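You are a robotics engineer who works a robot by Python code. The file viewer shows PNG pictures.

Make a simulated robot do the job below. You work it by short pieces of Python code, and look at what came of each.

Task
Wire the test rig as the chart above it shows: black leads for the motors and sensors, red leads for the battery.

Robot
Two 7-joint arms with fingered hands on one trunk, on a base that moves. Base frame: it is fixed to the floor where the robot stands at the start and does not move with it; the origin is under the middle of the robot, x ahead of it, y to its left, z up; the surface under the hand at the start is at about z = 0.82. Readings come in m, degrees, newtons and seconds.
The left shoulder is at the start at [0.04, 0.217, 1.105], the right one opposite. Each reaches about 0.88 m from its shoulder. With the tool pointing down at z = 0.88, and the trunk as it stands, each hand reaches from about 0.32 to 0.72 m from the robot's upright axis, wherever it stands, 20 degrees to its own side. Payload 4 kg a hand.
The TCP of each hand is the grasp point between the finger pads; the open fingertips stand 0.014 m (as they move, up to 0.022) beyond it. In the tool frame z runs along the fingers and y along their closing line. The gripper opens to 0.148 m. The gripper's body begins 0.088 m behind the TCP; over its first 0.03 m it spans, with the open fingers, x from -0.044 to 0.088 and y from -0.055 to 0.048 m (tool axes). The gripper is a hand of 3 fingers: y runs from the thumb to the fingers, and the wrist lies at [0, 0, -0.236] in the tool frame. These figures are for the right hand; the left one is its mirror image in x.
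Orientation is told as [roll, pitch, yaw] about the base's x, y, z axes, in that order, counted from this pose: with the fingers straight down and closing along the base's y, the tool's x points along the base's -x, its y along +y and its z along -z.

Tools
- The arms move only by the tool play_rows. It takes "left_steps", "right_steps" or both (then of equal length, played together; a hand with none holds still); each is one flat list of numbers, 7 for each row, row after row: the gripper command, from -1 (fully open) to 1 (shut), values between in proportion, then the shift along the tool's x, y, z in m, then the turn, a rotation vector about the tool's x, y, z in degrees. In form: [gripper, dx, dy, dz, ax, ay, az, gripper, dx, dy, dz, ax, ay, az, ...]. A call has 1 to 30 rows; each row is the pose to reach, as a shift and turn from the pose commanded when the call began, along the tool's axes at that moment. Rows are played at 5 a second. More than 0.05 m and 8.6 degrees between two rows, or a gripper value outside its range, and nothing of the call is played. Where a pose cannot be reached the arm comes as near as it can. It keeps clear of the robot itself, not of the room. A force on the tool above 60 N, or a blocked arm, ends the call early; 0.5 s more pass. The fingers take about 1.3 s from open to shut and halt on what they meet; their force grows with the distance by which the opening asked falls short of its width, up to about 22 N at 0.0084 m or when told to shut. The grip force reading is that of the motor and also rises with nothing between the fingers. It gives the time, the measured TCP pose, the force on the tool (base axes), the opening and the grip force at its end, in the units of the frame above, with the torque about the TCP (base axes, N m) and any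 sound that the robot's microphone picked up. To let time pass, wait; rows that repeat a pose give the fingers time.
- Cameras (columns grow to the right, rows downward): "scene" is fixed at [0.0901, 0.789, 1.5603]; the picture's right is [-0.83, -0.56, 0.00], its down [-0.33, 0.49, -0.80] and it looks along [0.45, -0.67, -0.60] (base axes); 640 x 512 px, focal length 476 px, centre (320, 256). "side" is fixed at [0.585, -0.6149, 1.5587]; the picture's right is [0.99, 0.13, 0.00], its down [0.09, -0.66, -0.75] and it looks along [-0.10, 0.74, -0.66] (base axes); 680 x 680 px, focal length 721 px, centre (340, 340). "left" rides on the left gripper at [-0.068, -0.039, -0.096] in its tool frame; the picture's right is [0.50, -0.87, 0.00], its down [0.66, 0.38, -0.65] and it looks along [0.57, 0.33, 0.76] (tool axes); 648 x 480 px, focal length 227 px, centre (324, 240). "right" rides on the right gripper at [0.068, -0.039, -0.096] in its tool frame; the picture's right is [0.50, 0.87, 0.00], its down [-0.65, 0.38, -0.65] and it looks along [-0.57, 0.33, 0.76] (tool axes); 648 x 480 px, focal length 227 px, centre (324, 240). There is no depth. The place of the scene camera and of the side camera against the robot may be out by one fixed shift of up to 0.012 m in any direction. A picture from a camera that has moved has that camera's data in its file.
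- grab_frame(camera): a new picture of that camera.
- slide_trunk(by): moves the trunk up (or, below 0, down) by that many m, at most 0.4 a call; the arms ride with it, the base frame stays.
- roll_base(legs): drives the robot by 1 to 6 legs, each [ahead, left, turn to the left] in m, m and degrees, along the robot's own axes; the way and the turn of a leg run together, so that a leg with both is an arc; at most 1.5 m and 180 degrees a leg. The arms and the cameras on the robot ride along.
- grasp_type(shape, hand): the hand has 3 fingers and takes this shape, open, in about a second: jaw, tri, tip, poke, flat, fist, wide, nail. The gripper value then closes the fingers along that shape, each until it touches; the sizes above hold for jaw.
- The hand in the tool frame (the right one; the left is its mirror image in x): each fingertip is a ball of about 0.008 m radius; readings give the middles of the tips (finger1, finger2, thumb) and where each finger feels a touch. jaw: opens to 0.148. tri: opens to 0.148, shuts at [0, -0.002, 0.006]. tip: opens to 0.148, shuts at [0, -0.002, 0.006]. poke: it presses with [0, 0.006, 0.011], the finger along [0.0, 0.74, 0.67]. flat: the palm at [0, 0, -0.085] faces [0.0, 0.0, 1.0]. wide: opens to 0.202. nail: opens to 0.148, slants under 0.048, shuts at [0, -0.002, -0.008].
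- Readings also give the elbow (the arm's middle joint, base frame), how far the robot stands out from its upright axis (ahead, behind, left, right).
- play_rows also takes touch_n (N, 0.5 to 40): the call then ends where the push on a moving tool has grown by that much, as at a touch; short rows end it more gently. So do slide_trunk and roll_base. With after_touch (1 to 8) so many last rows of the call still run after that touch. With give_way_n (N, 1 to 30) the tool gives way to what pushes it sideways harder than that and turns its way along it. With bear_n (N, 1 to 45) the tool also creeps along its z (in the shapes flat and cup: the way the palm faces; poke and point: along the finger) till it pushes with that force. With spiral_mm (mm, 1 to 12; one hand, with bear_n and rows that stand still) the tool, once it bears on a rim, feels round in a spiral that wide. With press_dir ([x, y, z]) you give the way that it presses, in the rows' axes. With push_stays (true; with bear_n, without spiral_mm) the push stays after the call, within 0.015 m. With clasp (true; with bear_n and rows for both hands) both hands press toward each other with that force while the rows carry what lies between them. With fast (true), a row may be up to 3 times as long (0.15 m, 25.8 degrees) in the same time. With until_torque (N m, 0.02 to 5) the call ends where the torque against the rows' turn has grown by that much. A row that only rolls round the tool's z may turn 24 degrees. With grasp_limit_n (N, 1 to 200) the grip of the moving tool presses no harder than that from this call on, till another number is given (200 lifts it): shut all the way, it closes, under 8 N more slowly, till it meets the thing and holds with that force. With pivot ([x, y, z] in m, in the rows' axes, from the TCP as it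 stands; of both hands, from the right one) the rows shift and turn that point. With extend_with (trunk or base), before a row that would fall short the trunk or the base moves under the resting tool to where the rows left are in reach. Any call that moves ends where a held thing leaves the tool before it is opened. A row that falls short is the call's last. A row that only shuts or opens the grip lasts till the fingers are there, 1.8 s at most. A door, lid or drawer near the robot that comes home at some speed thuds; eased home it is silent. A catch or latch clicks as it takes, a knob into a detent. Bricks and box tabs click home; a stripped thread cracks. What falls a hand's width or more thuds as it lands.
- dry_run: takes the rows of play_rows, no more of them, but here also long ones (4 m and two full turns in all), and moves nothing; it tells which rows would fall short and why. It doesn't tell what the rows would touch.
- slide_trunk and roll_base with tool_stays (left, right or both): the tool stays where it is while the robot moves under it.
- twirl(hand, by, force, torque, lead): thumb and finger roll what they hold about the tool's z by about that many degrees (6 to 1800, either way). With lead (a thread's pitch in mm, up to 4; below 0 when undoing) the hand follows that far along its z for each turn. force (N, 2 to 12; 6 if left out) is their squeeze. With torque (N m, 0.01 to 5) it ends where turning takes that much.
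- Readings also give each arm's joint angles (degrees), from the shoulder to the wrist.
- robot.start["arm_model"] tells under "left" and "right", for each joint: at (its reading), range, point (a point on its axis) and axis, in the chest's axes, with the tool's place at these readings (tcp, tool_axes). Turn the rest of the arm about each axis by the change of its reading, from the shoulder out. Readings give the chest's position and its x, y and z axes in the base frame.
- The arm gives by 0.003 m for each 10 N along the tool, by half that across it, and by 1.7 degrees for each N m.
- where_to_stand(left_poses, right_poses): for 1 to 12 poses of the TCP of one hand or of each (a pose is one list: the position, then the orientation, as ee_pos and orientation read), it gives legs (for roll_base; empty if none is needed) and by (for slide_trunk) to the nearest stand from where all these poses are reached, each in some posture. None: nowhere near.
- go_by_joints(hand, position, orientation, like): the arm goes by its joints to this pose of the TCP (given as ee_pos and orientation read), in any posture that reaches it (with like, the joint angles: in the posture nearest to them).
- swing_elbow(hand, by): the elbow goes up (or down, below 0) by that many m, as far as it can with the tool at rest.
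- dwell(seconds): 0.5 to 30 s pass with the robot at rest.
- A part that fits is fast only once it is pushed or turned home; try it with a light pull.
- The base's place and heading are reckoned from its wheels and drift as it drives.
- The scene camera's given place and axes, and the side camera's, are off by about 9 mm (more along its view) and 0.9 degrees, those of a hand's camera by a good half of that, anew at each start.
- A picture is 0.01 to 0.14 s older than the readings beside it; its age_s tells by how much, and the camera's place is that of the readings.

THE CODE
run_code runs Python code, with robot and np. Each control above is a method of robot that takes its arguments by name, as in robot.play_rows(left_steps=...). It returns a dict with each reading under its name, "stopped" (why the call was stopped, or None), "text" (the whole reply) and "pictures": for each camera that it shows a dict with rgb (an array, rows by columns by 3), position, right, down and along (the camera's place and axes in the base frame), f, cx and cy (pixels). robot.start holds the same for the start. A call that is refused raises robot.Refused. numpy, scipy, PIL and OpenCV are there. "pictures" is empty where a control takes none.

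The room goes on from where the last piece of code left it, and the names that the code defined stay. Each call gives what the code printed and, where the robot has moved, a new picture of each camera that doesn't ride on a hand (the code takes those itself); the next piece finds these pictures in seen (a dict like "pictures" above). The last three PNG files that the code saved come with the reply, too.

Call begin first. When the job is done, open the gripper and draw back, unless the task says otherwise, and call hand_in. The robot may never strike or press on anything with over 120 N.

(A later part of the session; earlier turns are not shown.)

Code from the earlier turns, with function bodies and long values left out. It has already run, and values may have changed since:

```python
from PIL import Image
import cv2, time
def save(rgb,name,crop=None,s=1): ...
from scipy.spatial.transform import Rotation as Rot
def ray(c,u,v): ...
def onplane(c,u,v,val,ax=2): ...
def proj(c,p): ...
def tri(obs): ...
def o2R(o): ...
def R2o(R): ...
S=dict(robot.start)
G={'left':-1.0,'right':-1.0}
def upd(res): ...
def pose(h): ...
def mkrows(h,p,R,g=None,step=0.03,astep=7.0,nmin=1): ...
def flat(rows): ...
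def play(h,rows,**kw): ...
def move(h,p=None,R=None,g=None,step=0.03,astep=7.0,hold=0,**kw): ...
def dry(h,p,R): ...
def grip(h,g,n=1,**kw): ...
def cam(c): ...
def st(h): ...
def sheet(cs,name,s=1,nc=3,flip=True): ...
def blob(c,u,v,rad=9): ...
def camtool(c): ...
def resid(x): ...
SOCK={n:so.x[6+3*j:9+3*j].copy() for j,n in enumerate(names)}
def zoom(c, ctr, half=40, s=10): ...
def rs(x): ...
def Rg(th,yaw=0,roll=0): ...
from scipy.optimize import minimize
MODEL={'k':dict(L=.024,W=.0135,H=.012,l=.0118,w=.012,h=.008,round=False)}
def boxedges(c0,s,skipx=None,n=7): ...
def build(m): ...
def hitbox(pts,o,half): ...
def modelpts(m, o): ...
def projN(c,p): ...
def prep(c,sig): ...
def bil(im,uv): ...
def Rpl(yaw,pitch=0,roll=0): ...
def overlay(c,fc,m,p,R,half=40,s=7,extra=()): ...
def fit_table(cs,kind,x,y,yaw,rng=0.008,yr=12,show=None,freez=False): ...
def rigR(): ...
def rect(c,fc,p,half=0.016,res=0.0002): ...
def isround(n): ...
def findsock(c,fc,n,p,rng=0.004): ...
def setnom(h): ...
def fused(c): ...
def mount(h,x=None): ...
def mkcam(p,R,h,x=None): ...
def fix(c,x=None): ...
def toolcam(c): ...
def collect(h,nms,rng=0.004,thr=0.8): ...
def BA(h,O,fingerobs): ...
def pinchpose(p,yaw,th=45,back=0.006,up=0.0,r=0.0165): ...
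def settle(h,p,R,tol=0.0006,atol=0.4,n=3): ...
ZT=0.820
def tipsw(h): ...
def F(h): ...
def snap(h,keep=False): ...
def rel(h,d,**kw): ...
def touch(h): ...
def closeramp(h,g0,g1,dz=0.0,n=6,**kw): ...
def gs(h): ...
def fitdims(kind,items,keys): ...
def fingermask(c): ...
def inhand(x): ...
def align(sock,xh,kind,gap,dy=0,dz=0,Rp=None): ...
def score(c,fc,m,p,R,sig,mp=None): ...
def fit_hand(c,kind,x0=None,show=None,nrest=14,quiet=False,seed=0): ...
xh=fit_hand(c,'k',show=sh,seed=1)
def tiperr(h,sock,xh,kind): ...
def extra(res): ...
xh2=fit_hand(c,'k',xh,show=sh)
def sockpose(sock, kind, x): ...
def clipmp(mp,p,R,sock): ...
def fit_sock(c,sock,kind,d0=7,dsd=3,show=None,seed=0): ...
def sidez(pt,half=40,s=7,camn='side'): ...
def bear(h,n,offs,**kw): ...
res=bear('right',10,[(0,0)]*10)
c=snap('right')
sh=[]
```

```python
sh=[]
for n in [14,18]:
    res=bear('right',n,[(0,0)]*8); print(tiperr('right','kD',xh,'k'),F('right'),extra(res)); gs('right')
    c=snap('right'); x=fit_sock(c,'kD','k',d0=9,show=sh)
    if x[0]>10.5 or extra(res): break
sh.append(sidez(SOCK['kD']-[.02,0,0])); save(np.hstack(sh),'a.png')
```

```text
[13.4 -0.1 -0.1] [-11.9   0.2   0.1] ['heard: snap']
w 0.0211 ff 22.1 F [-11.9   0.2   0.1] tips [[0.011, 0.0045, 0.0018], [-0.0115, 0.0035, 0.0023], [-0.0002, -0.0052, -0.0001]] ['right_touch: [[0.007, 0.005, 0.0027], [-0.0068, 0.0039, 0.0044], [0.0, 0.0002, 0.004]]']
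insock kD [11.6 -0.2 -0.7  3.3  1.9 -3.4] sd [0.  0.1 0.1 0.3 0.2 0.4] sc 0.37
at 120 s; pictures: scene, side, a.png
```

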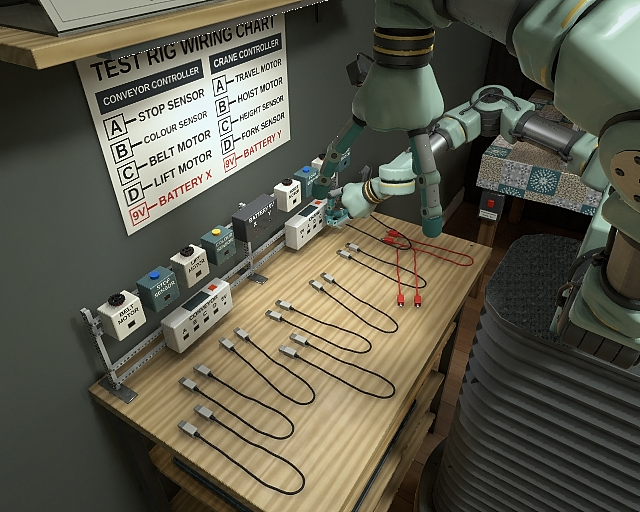

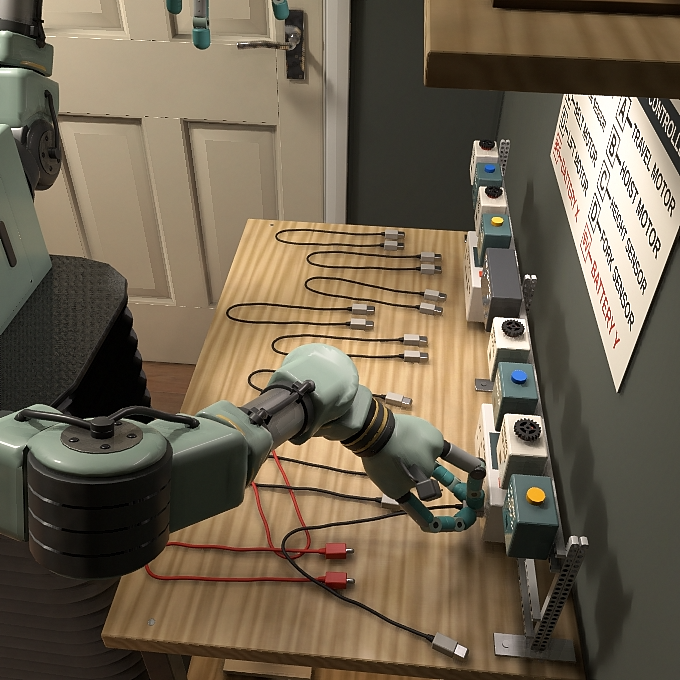

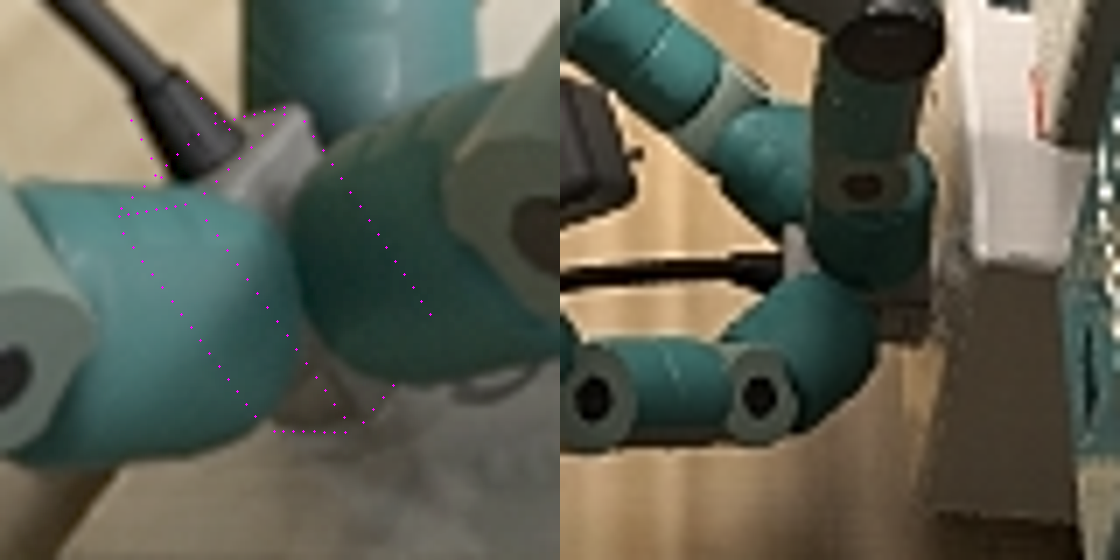

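```python
res=rel('right',rigR()@[-.003,0,0],step=.001,hold=2); print(tiperr('right','kD',xh,'k'),F('right'),extra(res))
res=rel('right',rigR()@[-.003,0,0],step=.0005,touch_n=3); print(tiperr('right','kD',xh,'k'),F('right'),extra(res))
for g in [.86,.8,.76,.72,.68]:
    grip('right',g,3); print(g,end=' '); gs('right')
```

```text
[13.1 -0.1 -0.2] [-6.9  0.7  1.3] []
[13.5  0.9 -1.8] [-1.9  1.7 -0.5] []
0.86 w 0.0201 ff 22.2 F [-2.4  1.1  0.3] tips [[0.0104, 0.0052, 0.0016], [-0.0123, 0.0028, 0.0029], [0.0005, -0.0057, 0.001]] ['right_touch: [[0.0071, 0.0037, 0.0026], [-0.0073, 0.0036, 0.0046], [-0.0008, -0.0012, 0.0035]]']
STOPPED: stopped in row 3 (right hand): the held thing left the tool; the commanded pose is now the measured one
0.8 w 0.0216 ff 18.9 F [-2.2  0.4 -0.2] tips [[0.0115, 0.0021, 0.0015], [-0.0123, 0.0028, 0.0029], [-0.0001, -0.0049, -0.0013]] ['right_touch: [[0.0066, 0.0032, 0.0012], [-0.0061, 0.003, 0.0021], [-0.0023, -0.002, 0.0043]]']
STOPPED: stopped in row 3 (right hand): the held thing left the tool; the commanded pose is now the measured one
0.76 w 0.0218 ff 10.4 F [-2.5  0.5  1.2] tips [[0.0137, 0.0036, 0.0034], [-0.0133, 0.003, 0.0016], [0.0001, -0.0088, 0.0017]] ['right_touch: [[0.0072, 0.0043, 0.0036], [-0.0072, 0.0037, 0.0034], -]']
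0.72 w 0.0218 ff 0.1 F [-6.6 -0.7 -0.1] tips [[0.0166, 0.0088, 0.0063], [-0.0168, 0.0086, 0.0059], [-0.0001, -0.0149, 0.0047]] ['right_touch: [-, -, [-0.0013, -0.0193, 0.0102]]']
0.68 w 0.0246 ff 0.0 F [-10.4  -0.1  -2.6] tips [[0.0173, 0.0097, 0.0059], [-0.0166, 0.0106, 0.0054], [-0.0002, -0.0177, 0.0051]] ['right_touch: [-, -, [-0.0007, -0.0221, 0.0117]]']
at 129 s; pictures: scene, side
```

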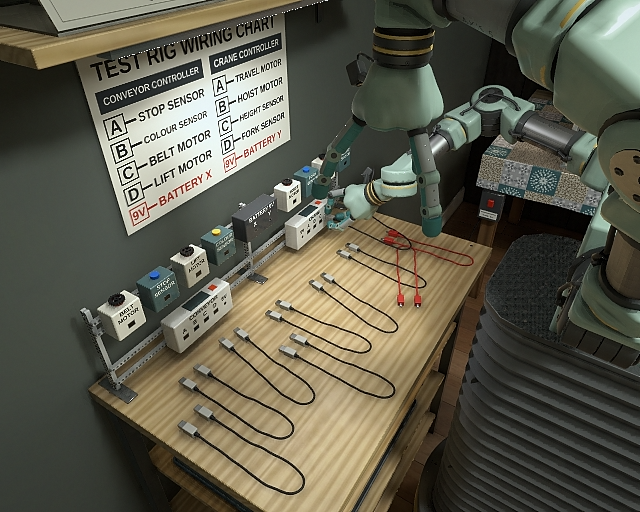

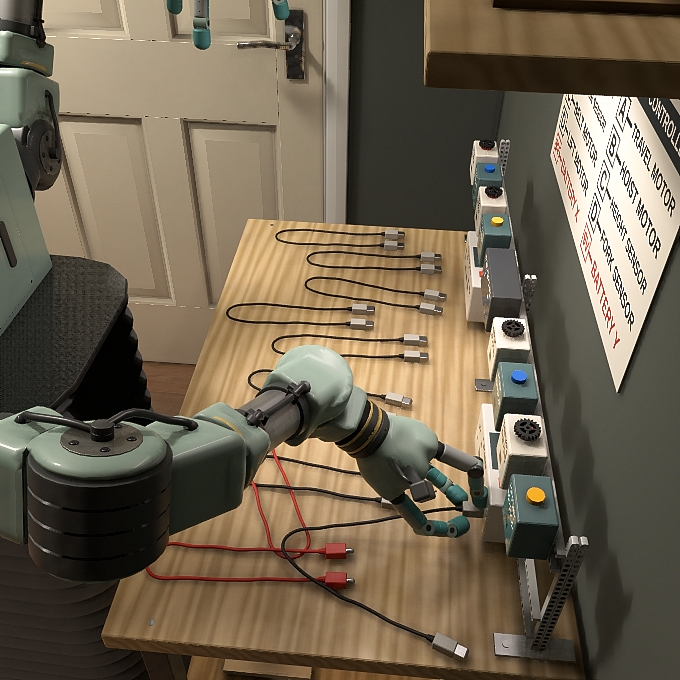

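```python
res=rel('right',rigR()@[-.012,0,.004],step=.003,hold=1); print(F('right'),extra(res))
res=rel('right',rigR()@[-.012,0,.02],step=.01,hold=2)
c=snap('right'); sh=[]; x=fit_sock(c,'kD','k',d0=11,dsd=1,show=sh); sh.append(sidez(SOCK['kD']-[.02,0,0])); save(np.hstack(sh),'a.png')
```

```text
[-0.1  0.3  0.4] []
insock kD [11.9 -0.1  0.  -0.9  0.3  1. ] sd [0.1 0.1 0.1 0.1 0.5 0.5] sc 0.57
at 132 s; pictures: scene, side, a.png
```

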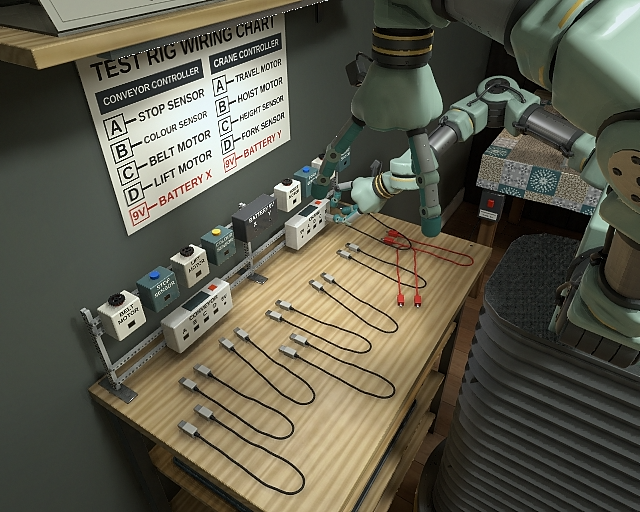

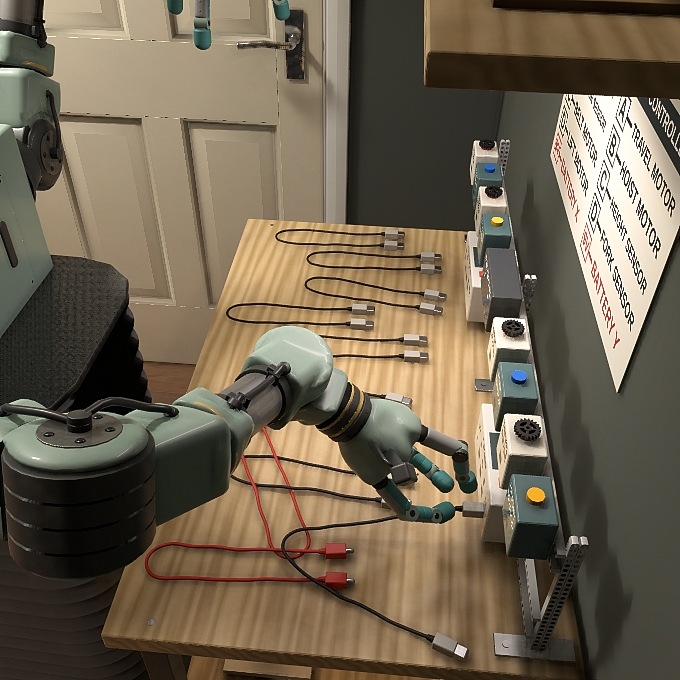

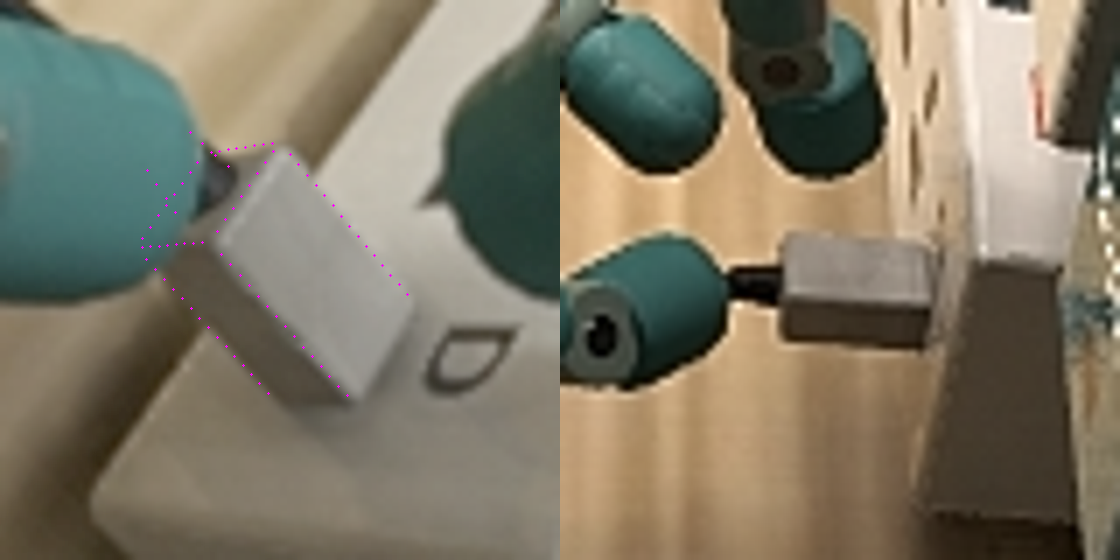

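```python
CMD={h:pose(h) for h in('left','right')}
def blend(h,k):
    p,R=pose(h); pc,Rc=CMD[h]
    dR=Rot.from_matrix(R@Rc.T).as_rotvec()
    if np.linalg.norm(p-pc)>.005 or np.linalg.norm(dR)>.03: k=1
    CMD[h]=(pc+k*(p-pc),Rot.from_rotvec(dR*k).as_matrix()@Rc)
def resync(h):
    p,R=pose(h); f=F(h); CMD[h]=(p-(f*.0003 if np.linalg.norm(f)>2 else 0),R)
def mkrows(h,p,R,g=None,step=0.03,astep=7.0,nmin=1):
    p0,Rc=CMD[h]; g=G[h] if g is None else g
    d=Rc.T@(np.array(p)-p0); rv=Rot.from_matrix(Rc.T@R).as_rotvec(degrees=True)
    n=max(nmin,int(np.ceil(np.linalg.norm(d)/step)),int(np.ceil(np.linalg.norm(rv)/astep)))
    return [[g,*(d*(i+1)/n),*(rv*(i+1)/n)] for i in range(n)]
QUIET=[False]
def upd(res):
    for k,v in res.items():
        if k!='pictures': S[k]=v
    if res.get('stopped') and not QUIET[0]: print('STOPPED:',res['stopped'][:110])
    for l in extra(res):
        if not l.startswith('stopped'): print('>>',l[:200])
    return res
def play(h,rows,**kw):
    res=upd(robot.play_rows(**{h+'_steps':flat(rows)},**kw)); G[h]=rows[-1][0]
    if res.get('stopped') or 'bear_n' in kw: resync(h)
    else:
        pc,Rc=CMD[h]; CMD[h]=(pc+Rc@np.array(rows[-1][1:4]),Rc@Rot.from_rotvec(rows[-1][4:7],degrees=True).as_matrix())
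        if np.linalg.norm(F(h))<2: blend(h,.3)
    return res
def move(h,p=None,R=None,g=None,step=0.03,astep=7.0,hold=0,**kw):
    p=CMD[h][0] if p is None else np.array(p,float); R=CMD[h][1] if R is None else R
    while True:
        rows=mkrows(h,p,R,g,step,astep)
        if len(rows)+hold<=30: return play(h,rows+[rows[-1]]*hold,**kw)
        res=play(h,rows[:25],**kw)
        if res.get('stopped'): return res
def rel(h,d,**kw): return move(h,CMD[h][0]+np.array(d),CMD[h][1],**kw)
class Halt(Exception): pass
def go(h,p,R=None,tn=6,**kw):
    res=move(h,p,R,touch_n=tn,**kw)
    if res.get('stopped'): print(F(h),touch(h)); raise Halt('stopped on the way')
    e=np.linalg.norm(pose(h)[0]-np.array(p))
    if e>.005: st(h); raise Halt('short by %.3f'%e)
GO={'k':.65,'r':.6}
def hover(h,x,y,yaw,kind='k',up=0.028,rng=.008,yr=12,sh=None,off=(0,0)):
    p,R=pinchpose([x+off[0],y+off[1],0],yaw,up=up); go(h,p,R,g=GO[kind],hold=2)
    c=snap(h); return fit_table([c],kind,x,y,yaw,rng=rng,yr=yr,show=sh)
def descend(h,pp,yy,kind='k',back=.007,sh=None):
    p,R=pinchpose(pp,yy,up=0.016,back=back); go(h,p,R,hold=1,tn=3,g=GO[kind])
    p,R=pinchpose(pp,yy,up=-0.002,back=back); QUIET[0]=True; res=move(h,p,R,step=.002,touch_n=2.5); QUIET[0]=False
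    c=snap(h); tw=tipsw(h); q,ya=fit_table([c],kind,pp[0],pp[1],yy,rng=.002,yr=6,show=sh)
    e=Rpl(ya).T@((tw[0]+tw[1])/2-q)*1000
    print('finger z',(tw[:2,2]-ZT).round(4),'mid rel plug',e.round(1),'F',F(h),touch(h))
    return q,ya,e,(tw[:2,2]-ZT)
def closeon(h,kind='k'):
    p,R=CMD[h]; d=R.T@[0,0,-.001]; g0=GO[kind]
    gs_=list(np.linspace(g0,g0+.13,5)[1:])+[g0+.13,.86,.93,1,1]
    play(h,[[g,*(d*min(1,(i+1)/3)),0,0,0] for i,g in enumerate(gs_)]); gs(h)
sh=[]
rel('right',[-.03,0,.02],touch_n=5)
pp,yy=hover('right',.588,-.075,-4.5,up=.045,sh=sh)
c=snap('right'); sh.append(cv2.resize(c['rgb'][::-1,::-1],(756,560)))
save(np.hstack(sh),'a.png')
```

```text
plug [ 0.5838 -0.0845  0.826 ] yaw 4.7 score 0.27
at 138 s; pictures: scene, side, a.png
```

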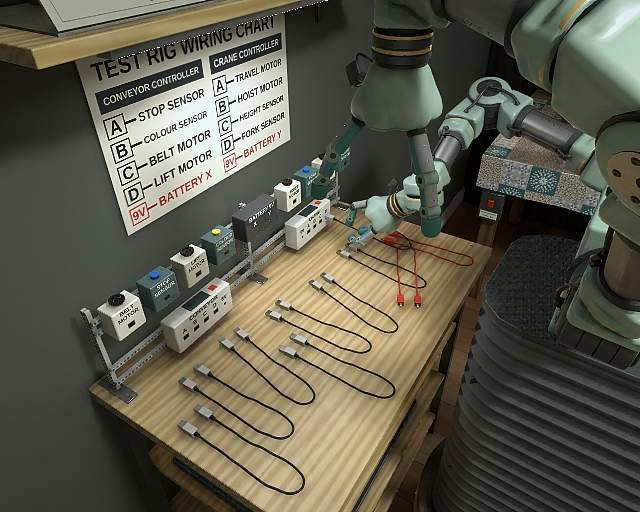

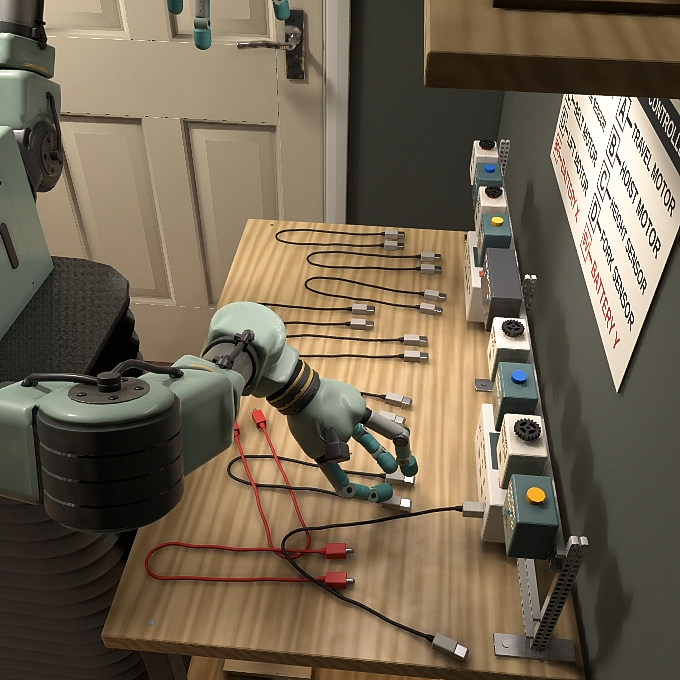

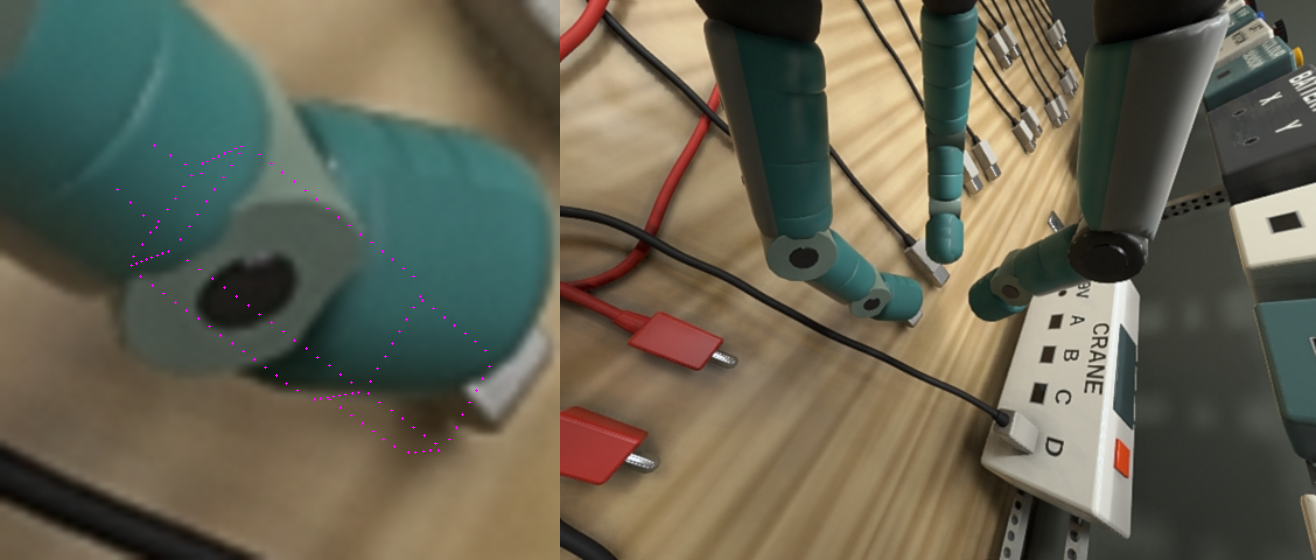

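```python
def hover(h,x,y,yaw,kind='k',up=0.035,rng=.008,yr=12,sh=None,off=(-.02,.028)):
    sg=1 if h=='right' else -1
    o=Rpl(yaw)@[off[0],off[1]*sg,0]
    p,R=pinchpose([x+o[0],y+o[1],0],yaw,up=up); go(h,p,R,g=GO[kind],hold=2)
    c=snap(h); LAST[0]=c; return fit_table([c],kind,x,y,yaw,rng=rng,yr=yr,show=sh)
LAST=[None]
sh=[]
pp,yy=hover('right',.588,-.075,-4.5,sh=sh)
assert np.linalg.norm(pp[:2]-[.588,-.075])<.003
p,R=pinchpose(pp,yy,up=.035); go('right',p,R)
q,ya,e,fz=descend('right',pp,yy,sh=sh)
save(np.hstack(sh),'a.png')
```

```text
plug [ 0.5893 -0.0749  0.826 ] yaw -3.9 score 0.49
plug [ 0.5895 -0.0744  0.826 ] yaw -4.6 score 0.53
finger z [0.0087 0.0085] mid rel plug [-9.  -1.4  2.6] F [-0.5  0.4  1.9] ['right_touch: [[0.014, 0.0127, 0.014], [-0.015, 0.0138, 0.0148], -]']
at 145 s; pictures: scene, side, a.png
```

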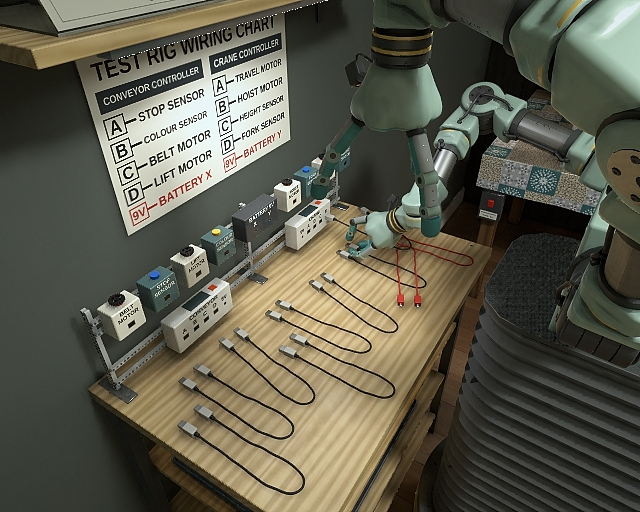

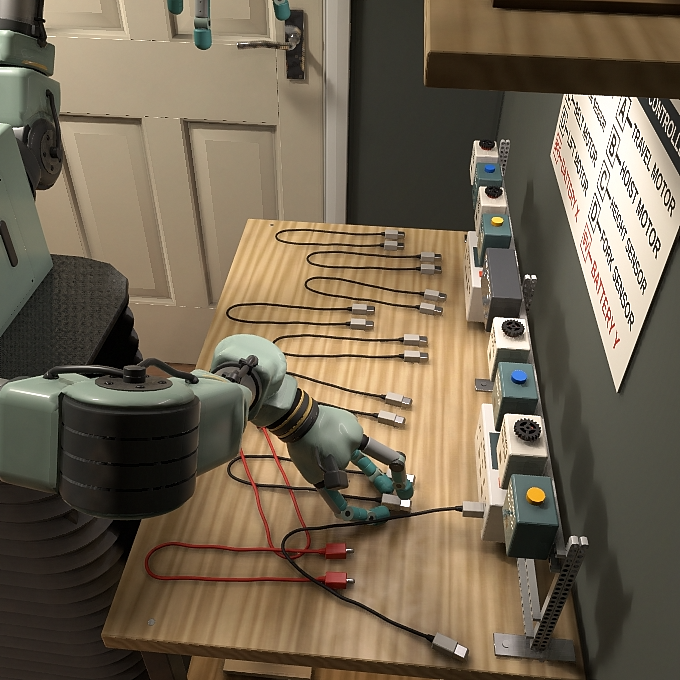

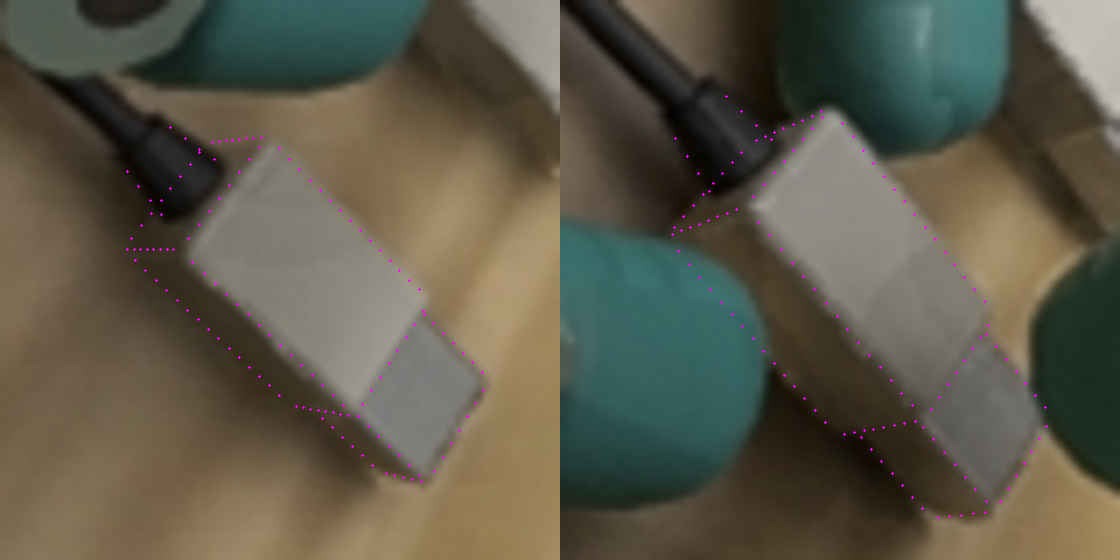

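```python
def nudge(h,ya,e,xt=-8.3):
    d=np.array([xt-e[0],-e[1],0])*.001*.8
    if np.linalg.norm(d)>.0007: rel(h,Rpl(ya)@d,hold=1)
def liftfit(h,kind='k',sh=None,up=.04):
    res=rel(h,[0,0,.015],step=.005,touch_n=5); res=rel(h,[0,0,up-.015],step=.01,hold=1,touch_n=5)
    if res.get('stopped'): raise Halt('lift')
    c=snap(h); return fit_hand(c,kind,show=sh)
def present(h,sock,xh,kind='k',sh=None,gap=.012,via=(-.02,0,.012)):
    p,R=align(sock,xh,kind,gap); go(h,p+via,R,step=.02); go(h,p,R,step=.01,hold=2,tn=3)
    c=snap(h); LAST[0]=c; xh=fit_hand(c,kind,xh,show=sh)
    r_=findsock(c,fix(c),sock,SOCK[sock]); print('sock seen',((r_[0]-SOCK[sock])*1000).round(1),'%.2f'%r_[1],'tip',tiperr(h,sock,xh,kind),'q',S[h+'_joint angles'])
    if sh is not None: sh.append(zoom(c,proj(fix(c),SOCK[sock]),56,5)[0])
    return xh
sh=[]
nudge('right',ya,e); closeon('right'); xh=liftfit('right',sh=sh,up=.05)
xh=present('right','kC',xh,sh=sh); gs('right')
save(np.hstack(sh),'a.png')
```

```text
w 0.0205 ff 21.7 F [-0.4 -0.4  0.4] tips [[0.0118, 0.003, 0.0023], [-0.0116, 0.0033, 0.0018], [-0.0001, -0.0057, 0.0001]] ['right_touch: [[0.0068, 0.0033, 0.0019], [-0.0072, 0.003, 0.0023], [0.0004, -0.0032, 0.0041]]']
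inhand [ 6.3  0.1 -8.8  0.5  5.6 -1.3] sd [0.1 0.1 0.1 1.3 0.2 0.1] sc 0.42 pin [-1.1  0.2 -3.9]
inhand [ 6.1 -0.  -9.   2.2  4.8 -1.6] sd [0.3 0.2 0.4 0.3 0.3 0.4] sc 0.38 pin [-1.1  0.2 -3.9]
sock seen [-0.   0.6 -0.6] 0.94 tip [-13.3   0.8   0.9] q [102.5, 19.9, -123.0, 103.5, -162.9, 71.8, 86.1]
w 0.0189 ff 22.2 F [-0.9  0.2 -0.3] tips [[0.0118, 0.003, 0.0023], [-0.0122, 0.004, 0.0016], [0.0001, -0.0071, 0.0015]] ['right_touch: [[0.0075, 0.0036, 0.0033], [-0.0072, 0.0044, 0.0026], [-0.0002, -0.002, 0.0049]]']
at 158 s; pictures: scene, side, a.png
```

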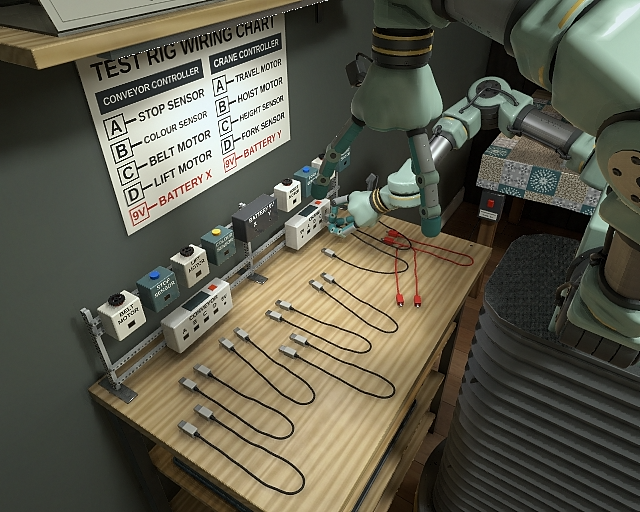

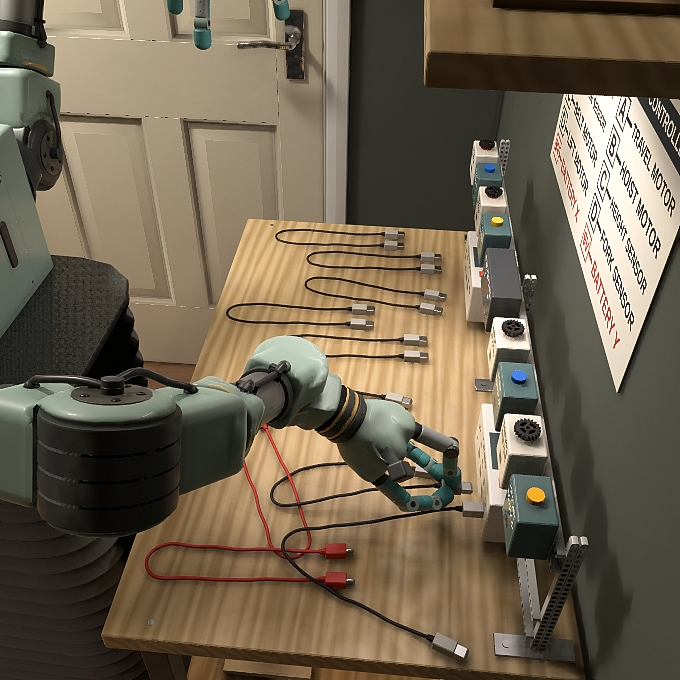

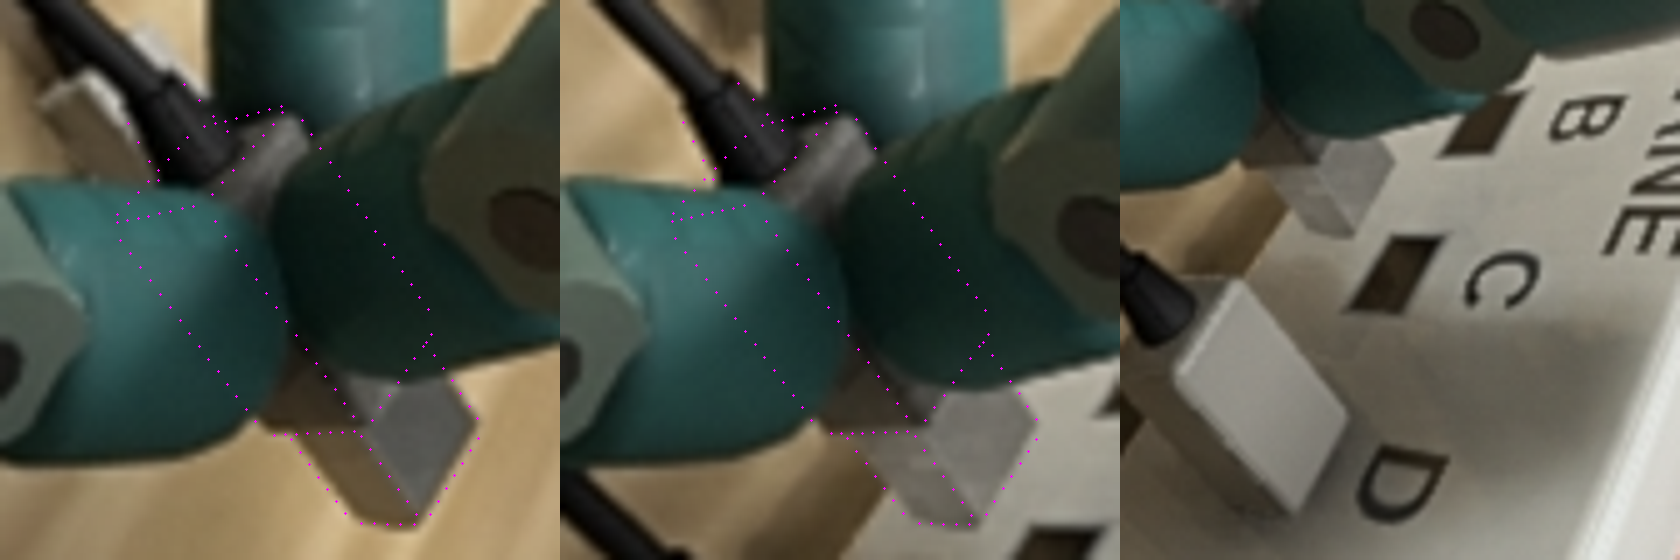

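```python
def feed(h,sock,xh,kind='k',dy=0,dz=0,depth=.0075):
    p,R=align(sock,xh,kind,.003,dy,dz); go(h,p,R,step=.005,hold=1,tn=4)
    p,R=align(sock,xh,kind,-depth,dy,dz); QUIET[0]=True; res=move(h,p,R,step=.0015,touch_n=4,hold=1); QUIET[0]=False
    e=tiperr(h,sock,xh,kind); print('fed',e,'F',F(h),'stop' if res.get('stopped') else 'free'); return e
def home(h,sock,xh,kind='k',n=14,rows=10):
    res=bear(h,n,[(0,0)]*rows); e=tiperr(h,sock,xh,kind); print('pressed',n,e,'F',F(h),touch(h))
    return any('heard' in l for l in extra(res)),e
sh=[]
e=feed('right','kC',xh); gs('right')
if e[0]>4:
    ok,e=home('right','kC',xh); gs('right')
c=snap('right'); x=fit_sock(c,'kC','k',d0=9,show=sh); sh.append(zoom(c,(295,185),56,5)[0]); sh.append(sidez(SOCK['kC']-[.02,0,0])); save(np.hstack(sh),'a.png')
```

```text
fed [ 1.1 -0.   1.5] F [-0.6 -1.9  0.9] stop
w 0.0179 ff 21.9 F [-0.6 -1.9  0.9] tips [[0.0125, 0.0012, 0.0028], [-0.0125, 0.0026, 0.0031], [0.0, -0.0069, 0.0004]] ['right_touch: [[0.0067, 0.0015, 0.0027], [-0.0068, 0.0016, 0.0032], [-0.0005, -0.0029, 0.0054]]']
insock kC [ 1.8  0.5  0.1 -0.2  0.8 -0.8] sd [1.  0.2 0.2 1.  1.7 1.1] sc 0.32
at 161 s; pictures: scene, side, a.png
```

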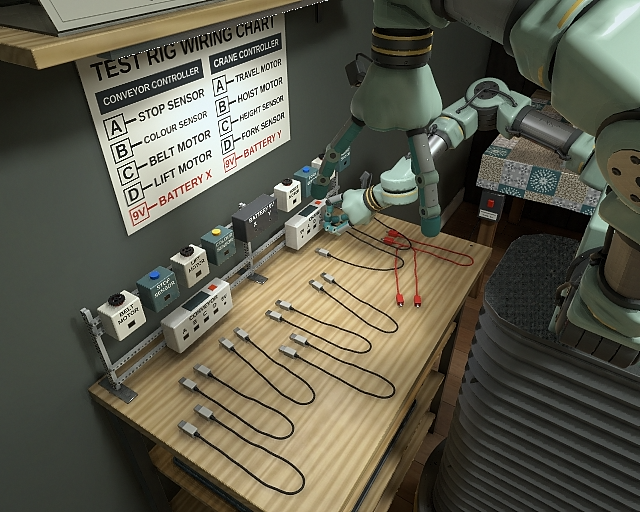

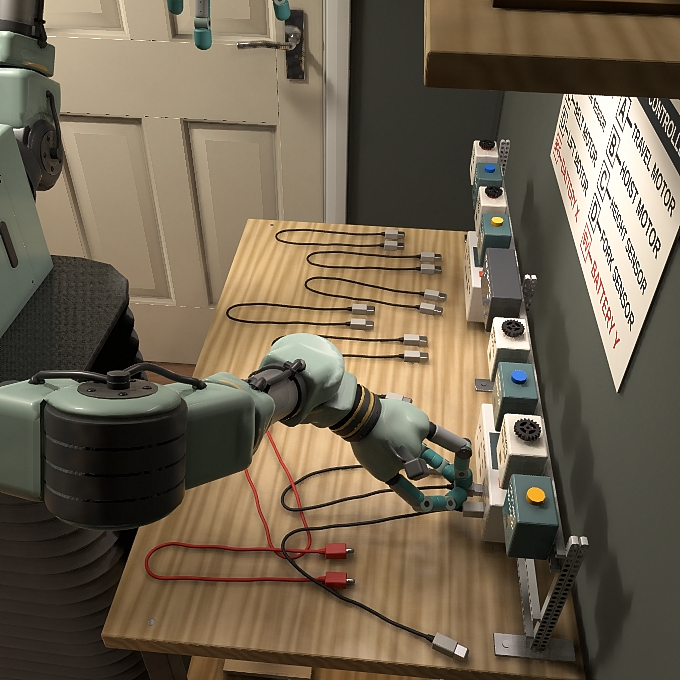

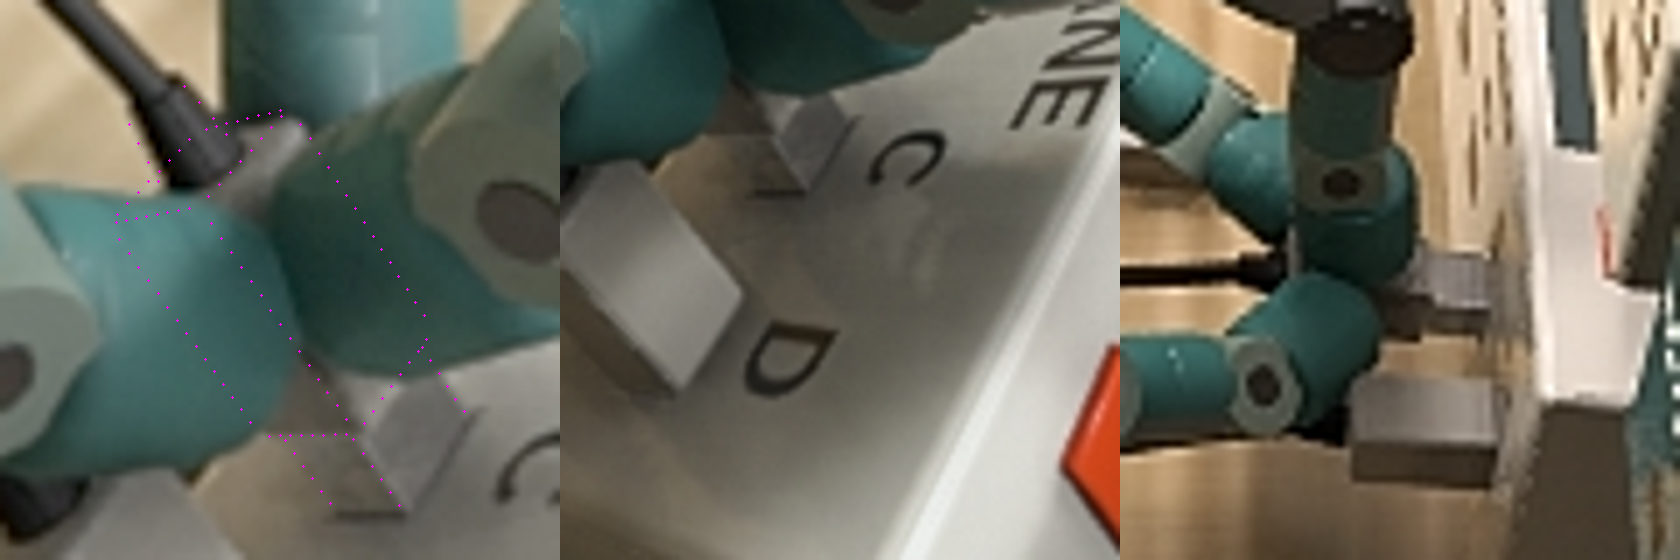

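```python
sh=[]
res=bear('right',6,[(-.4,-.2),(-.8,-.4)]+[(-.8,-.4)]*6); e=tiperr('right','kC',xh,'k'); print(e,F('right')); gs('right')
if e[0]>4:
    ok,e=home('right','kC',xh); gs('right')
c=snap('right'); x=fit_sock(c,'kC','k',d0=min(e[0],11),show=sh); sh.append(zoom(c,(295,185),56,5)[0]); sh.append(sidez(SOCK['kC']-[.02,0,0])); save(np.hstack(sh),'a.png')
```

```text
[2.8 0.1 0.5] [-5.9 -1.   2.4]
w 0.0182 ff 21.9 F [-5.9 -1.   2.4] tips [[0.0121, 0.0033, 0.0034], [-0.0111, 0.0043, 0.0025], [0.0, -0.0069, 0.0004]] ['right_touch: [[0.0065, 0.0024, 0.0034], [-0.0078, 0.0032, 0.0034], [-0.001, -0.0031, 0.0059]]']
insock kC [ 2.6  0.1  0.3 -0.2  1.3 -0.4] sd [0.6 0.1 0.1 0.4 1.6 2.1] sc 0.32
at 163 s; pictures: scene, side, a.png
```

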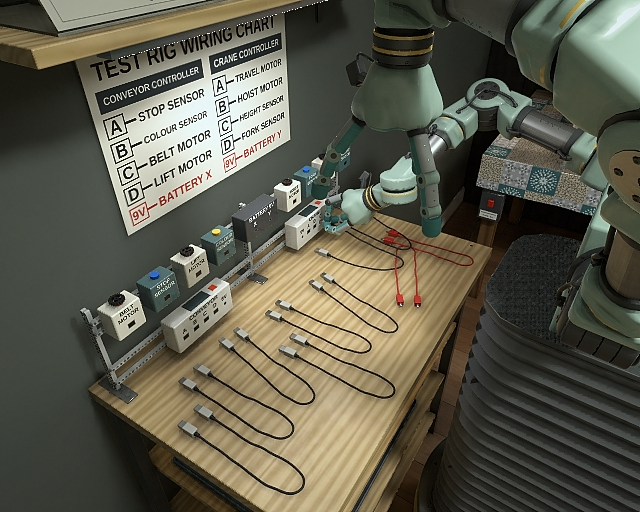

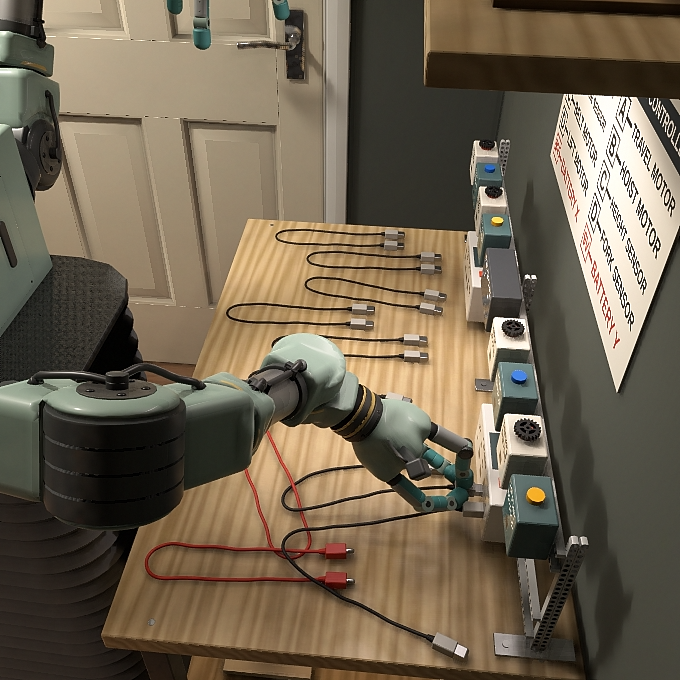

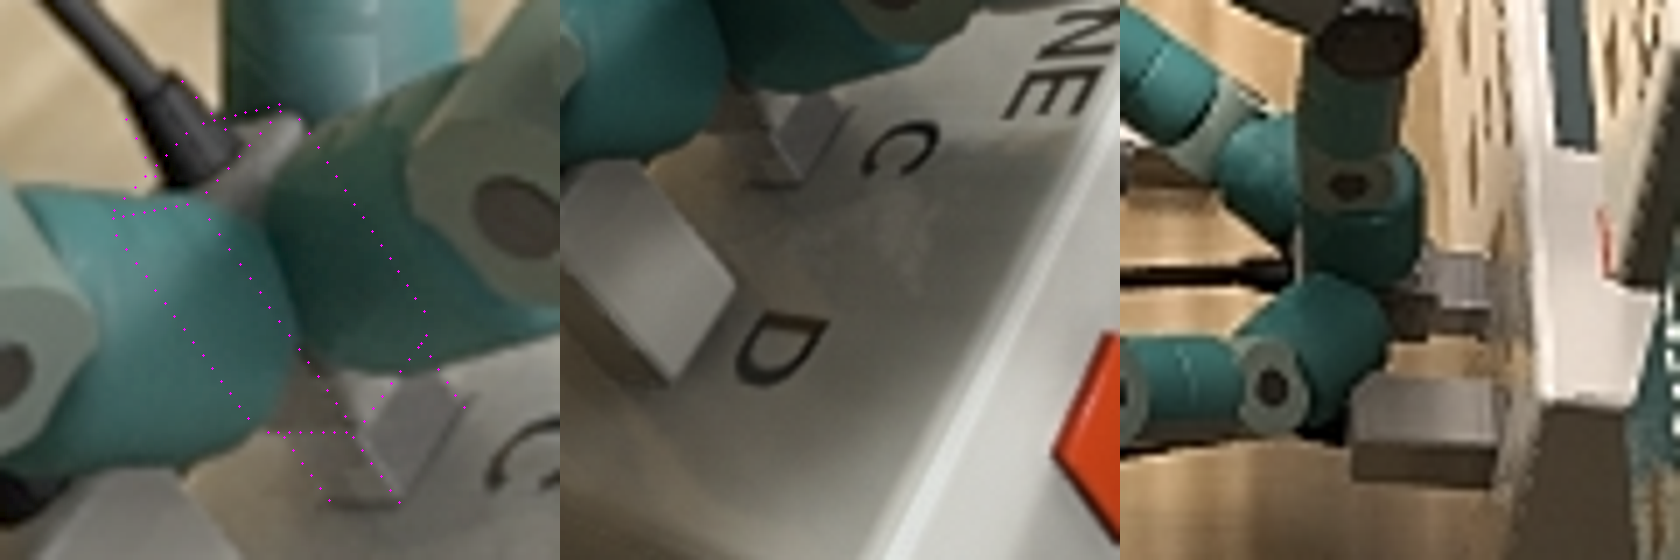

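```python
sh=[]
res=bear('right',6,[(-.2,.4),(-.4,.8),(-.5,1.2)]+[(-.5,1.2)]*6); e=tiperr('right','kC',xh,'k'); print(e,F('right'),S['right_torque']); gs('right')
c=snap('right'); x=fit_sock(c,'kC','k',d0=min(e[0],11),show=sh); sh.append(zoom(c,(315,195),56,5)[0]); sh.append(sidez(SOCK['kC']-[.02,0,0])); save(np.hstack(sh),'a.png')
```

```text
[1.5 0.4 0.8] [-6.3 -0.9  1.8] [0.0, 0.03, -0.03]
w 0.0182 ff 21.7 F [-6.3 -0.9  1.8] tips [[0.0121, 0.0033, 0.0034], [-0.0111, 0.0043, 0.0025], [0.0003, -0.0041, -0.0008]] ['right_touch: [[0.0071, 0.0022, 0.0034], [-0.0073, 0.0028, 0.0035], [-0.0013, -0.0024, 0.0038]]']
insock kC [ 2.5  0.2 -0.3  0.6  0.2 -2.7] sd [0.7 0.1 0.3 0.6 1.5 1.8] sc 0.31
at 165 s; pictures: scene, side, a.png
```

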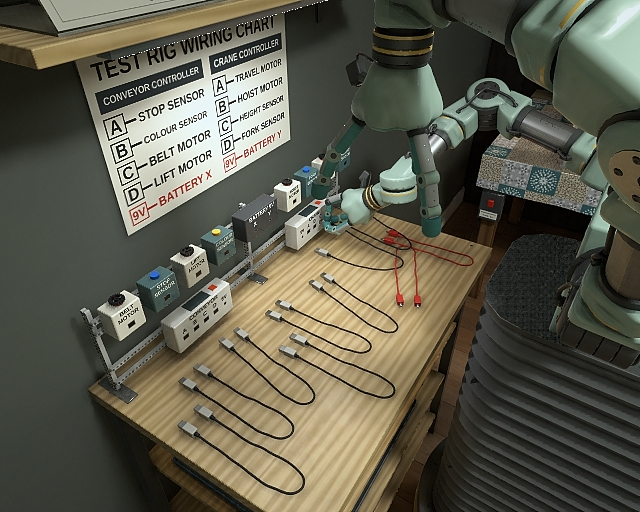

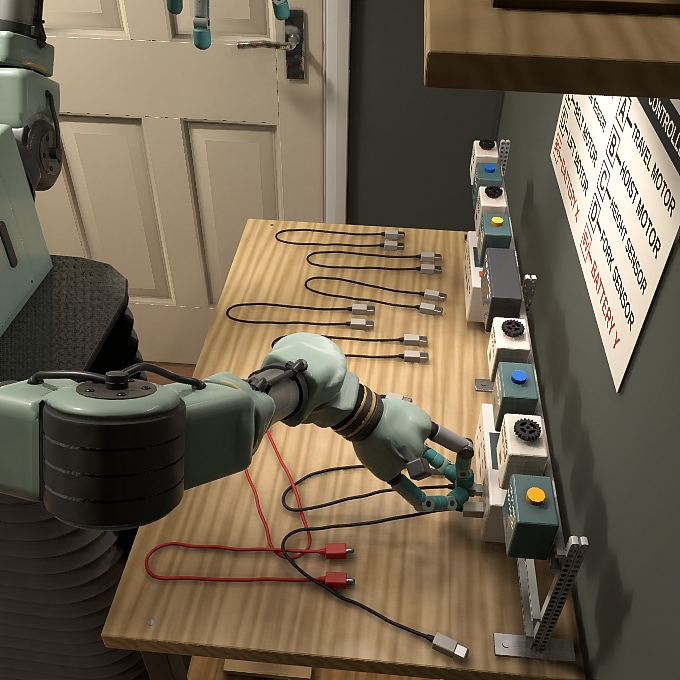

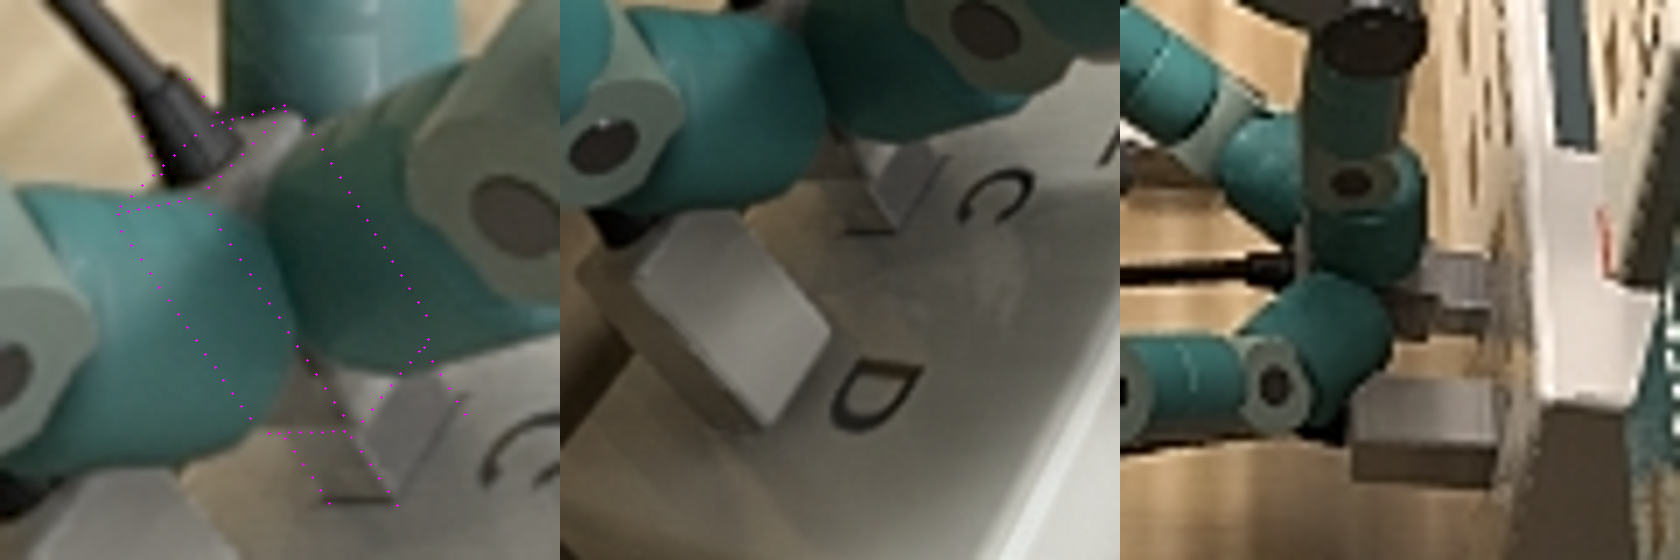

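```python
sh=[]
resync('right'); p,R=align('kC',xh,'k',.006,-.0007,.0008); move('right',p,R,step=.003,hold=2); print(F('right'))
c=snap('right'); xh=fit_hand(c,'k',xh,show=sh); print(tiperr('right','kC',xh,'k'))
e=feed('right','kC',xh,dy=-.0008,dz=.0008); gs('right')
c=snap('right'); x=fit_sock(c,'kC','k',d0=min(e[0],11),show=sh); sh.append(zoom(c,(315,195),56,5)[0]); save(np.hstack(sh),'a.png')
```

```text
[ 0.8 -0.6 -0.2]
inhand [ 6.2 -0.  -8.7 -0.2  6.9 -0.9] sd [0.1 0.1 0.2 0.6 0.4 0.2] sc 0.39 pin [ 0.4  0.1 -3. ]
[-3.7 -2.5  0.4]
fed [ 3.4 -1.9  1.7] F [-0.4  0.8 -0.5] stop
w 0.0149 ff 22.1 F [-0.4  0.8 -0.5] tips [[0.0122, 0.002, 0.0038], [-0.0117, 0.0037, 0.0032], [0.0003, -0.0041, -0.0008]] ['right_touch: [[0.0079, 0.002, 0.0023], [-0.0076, 0.0023, 0.0025], [0.0001, -0.0009, 0.0041]]']
insock kC [ 5.   0.  -0.5 -0.5  1.7  1.6] sd [0.5 0.1 0.2 0.7 2.9 2.5] sc 0.34
at 169 s; pictures: scene, side, a.png
```

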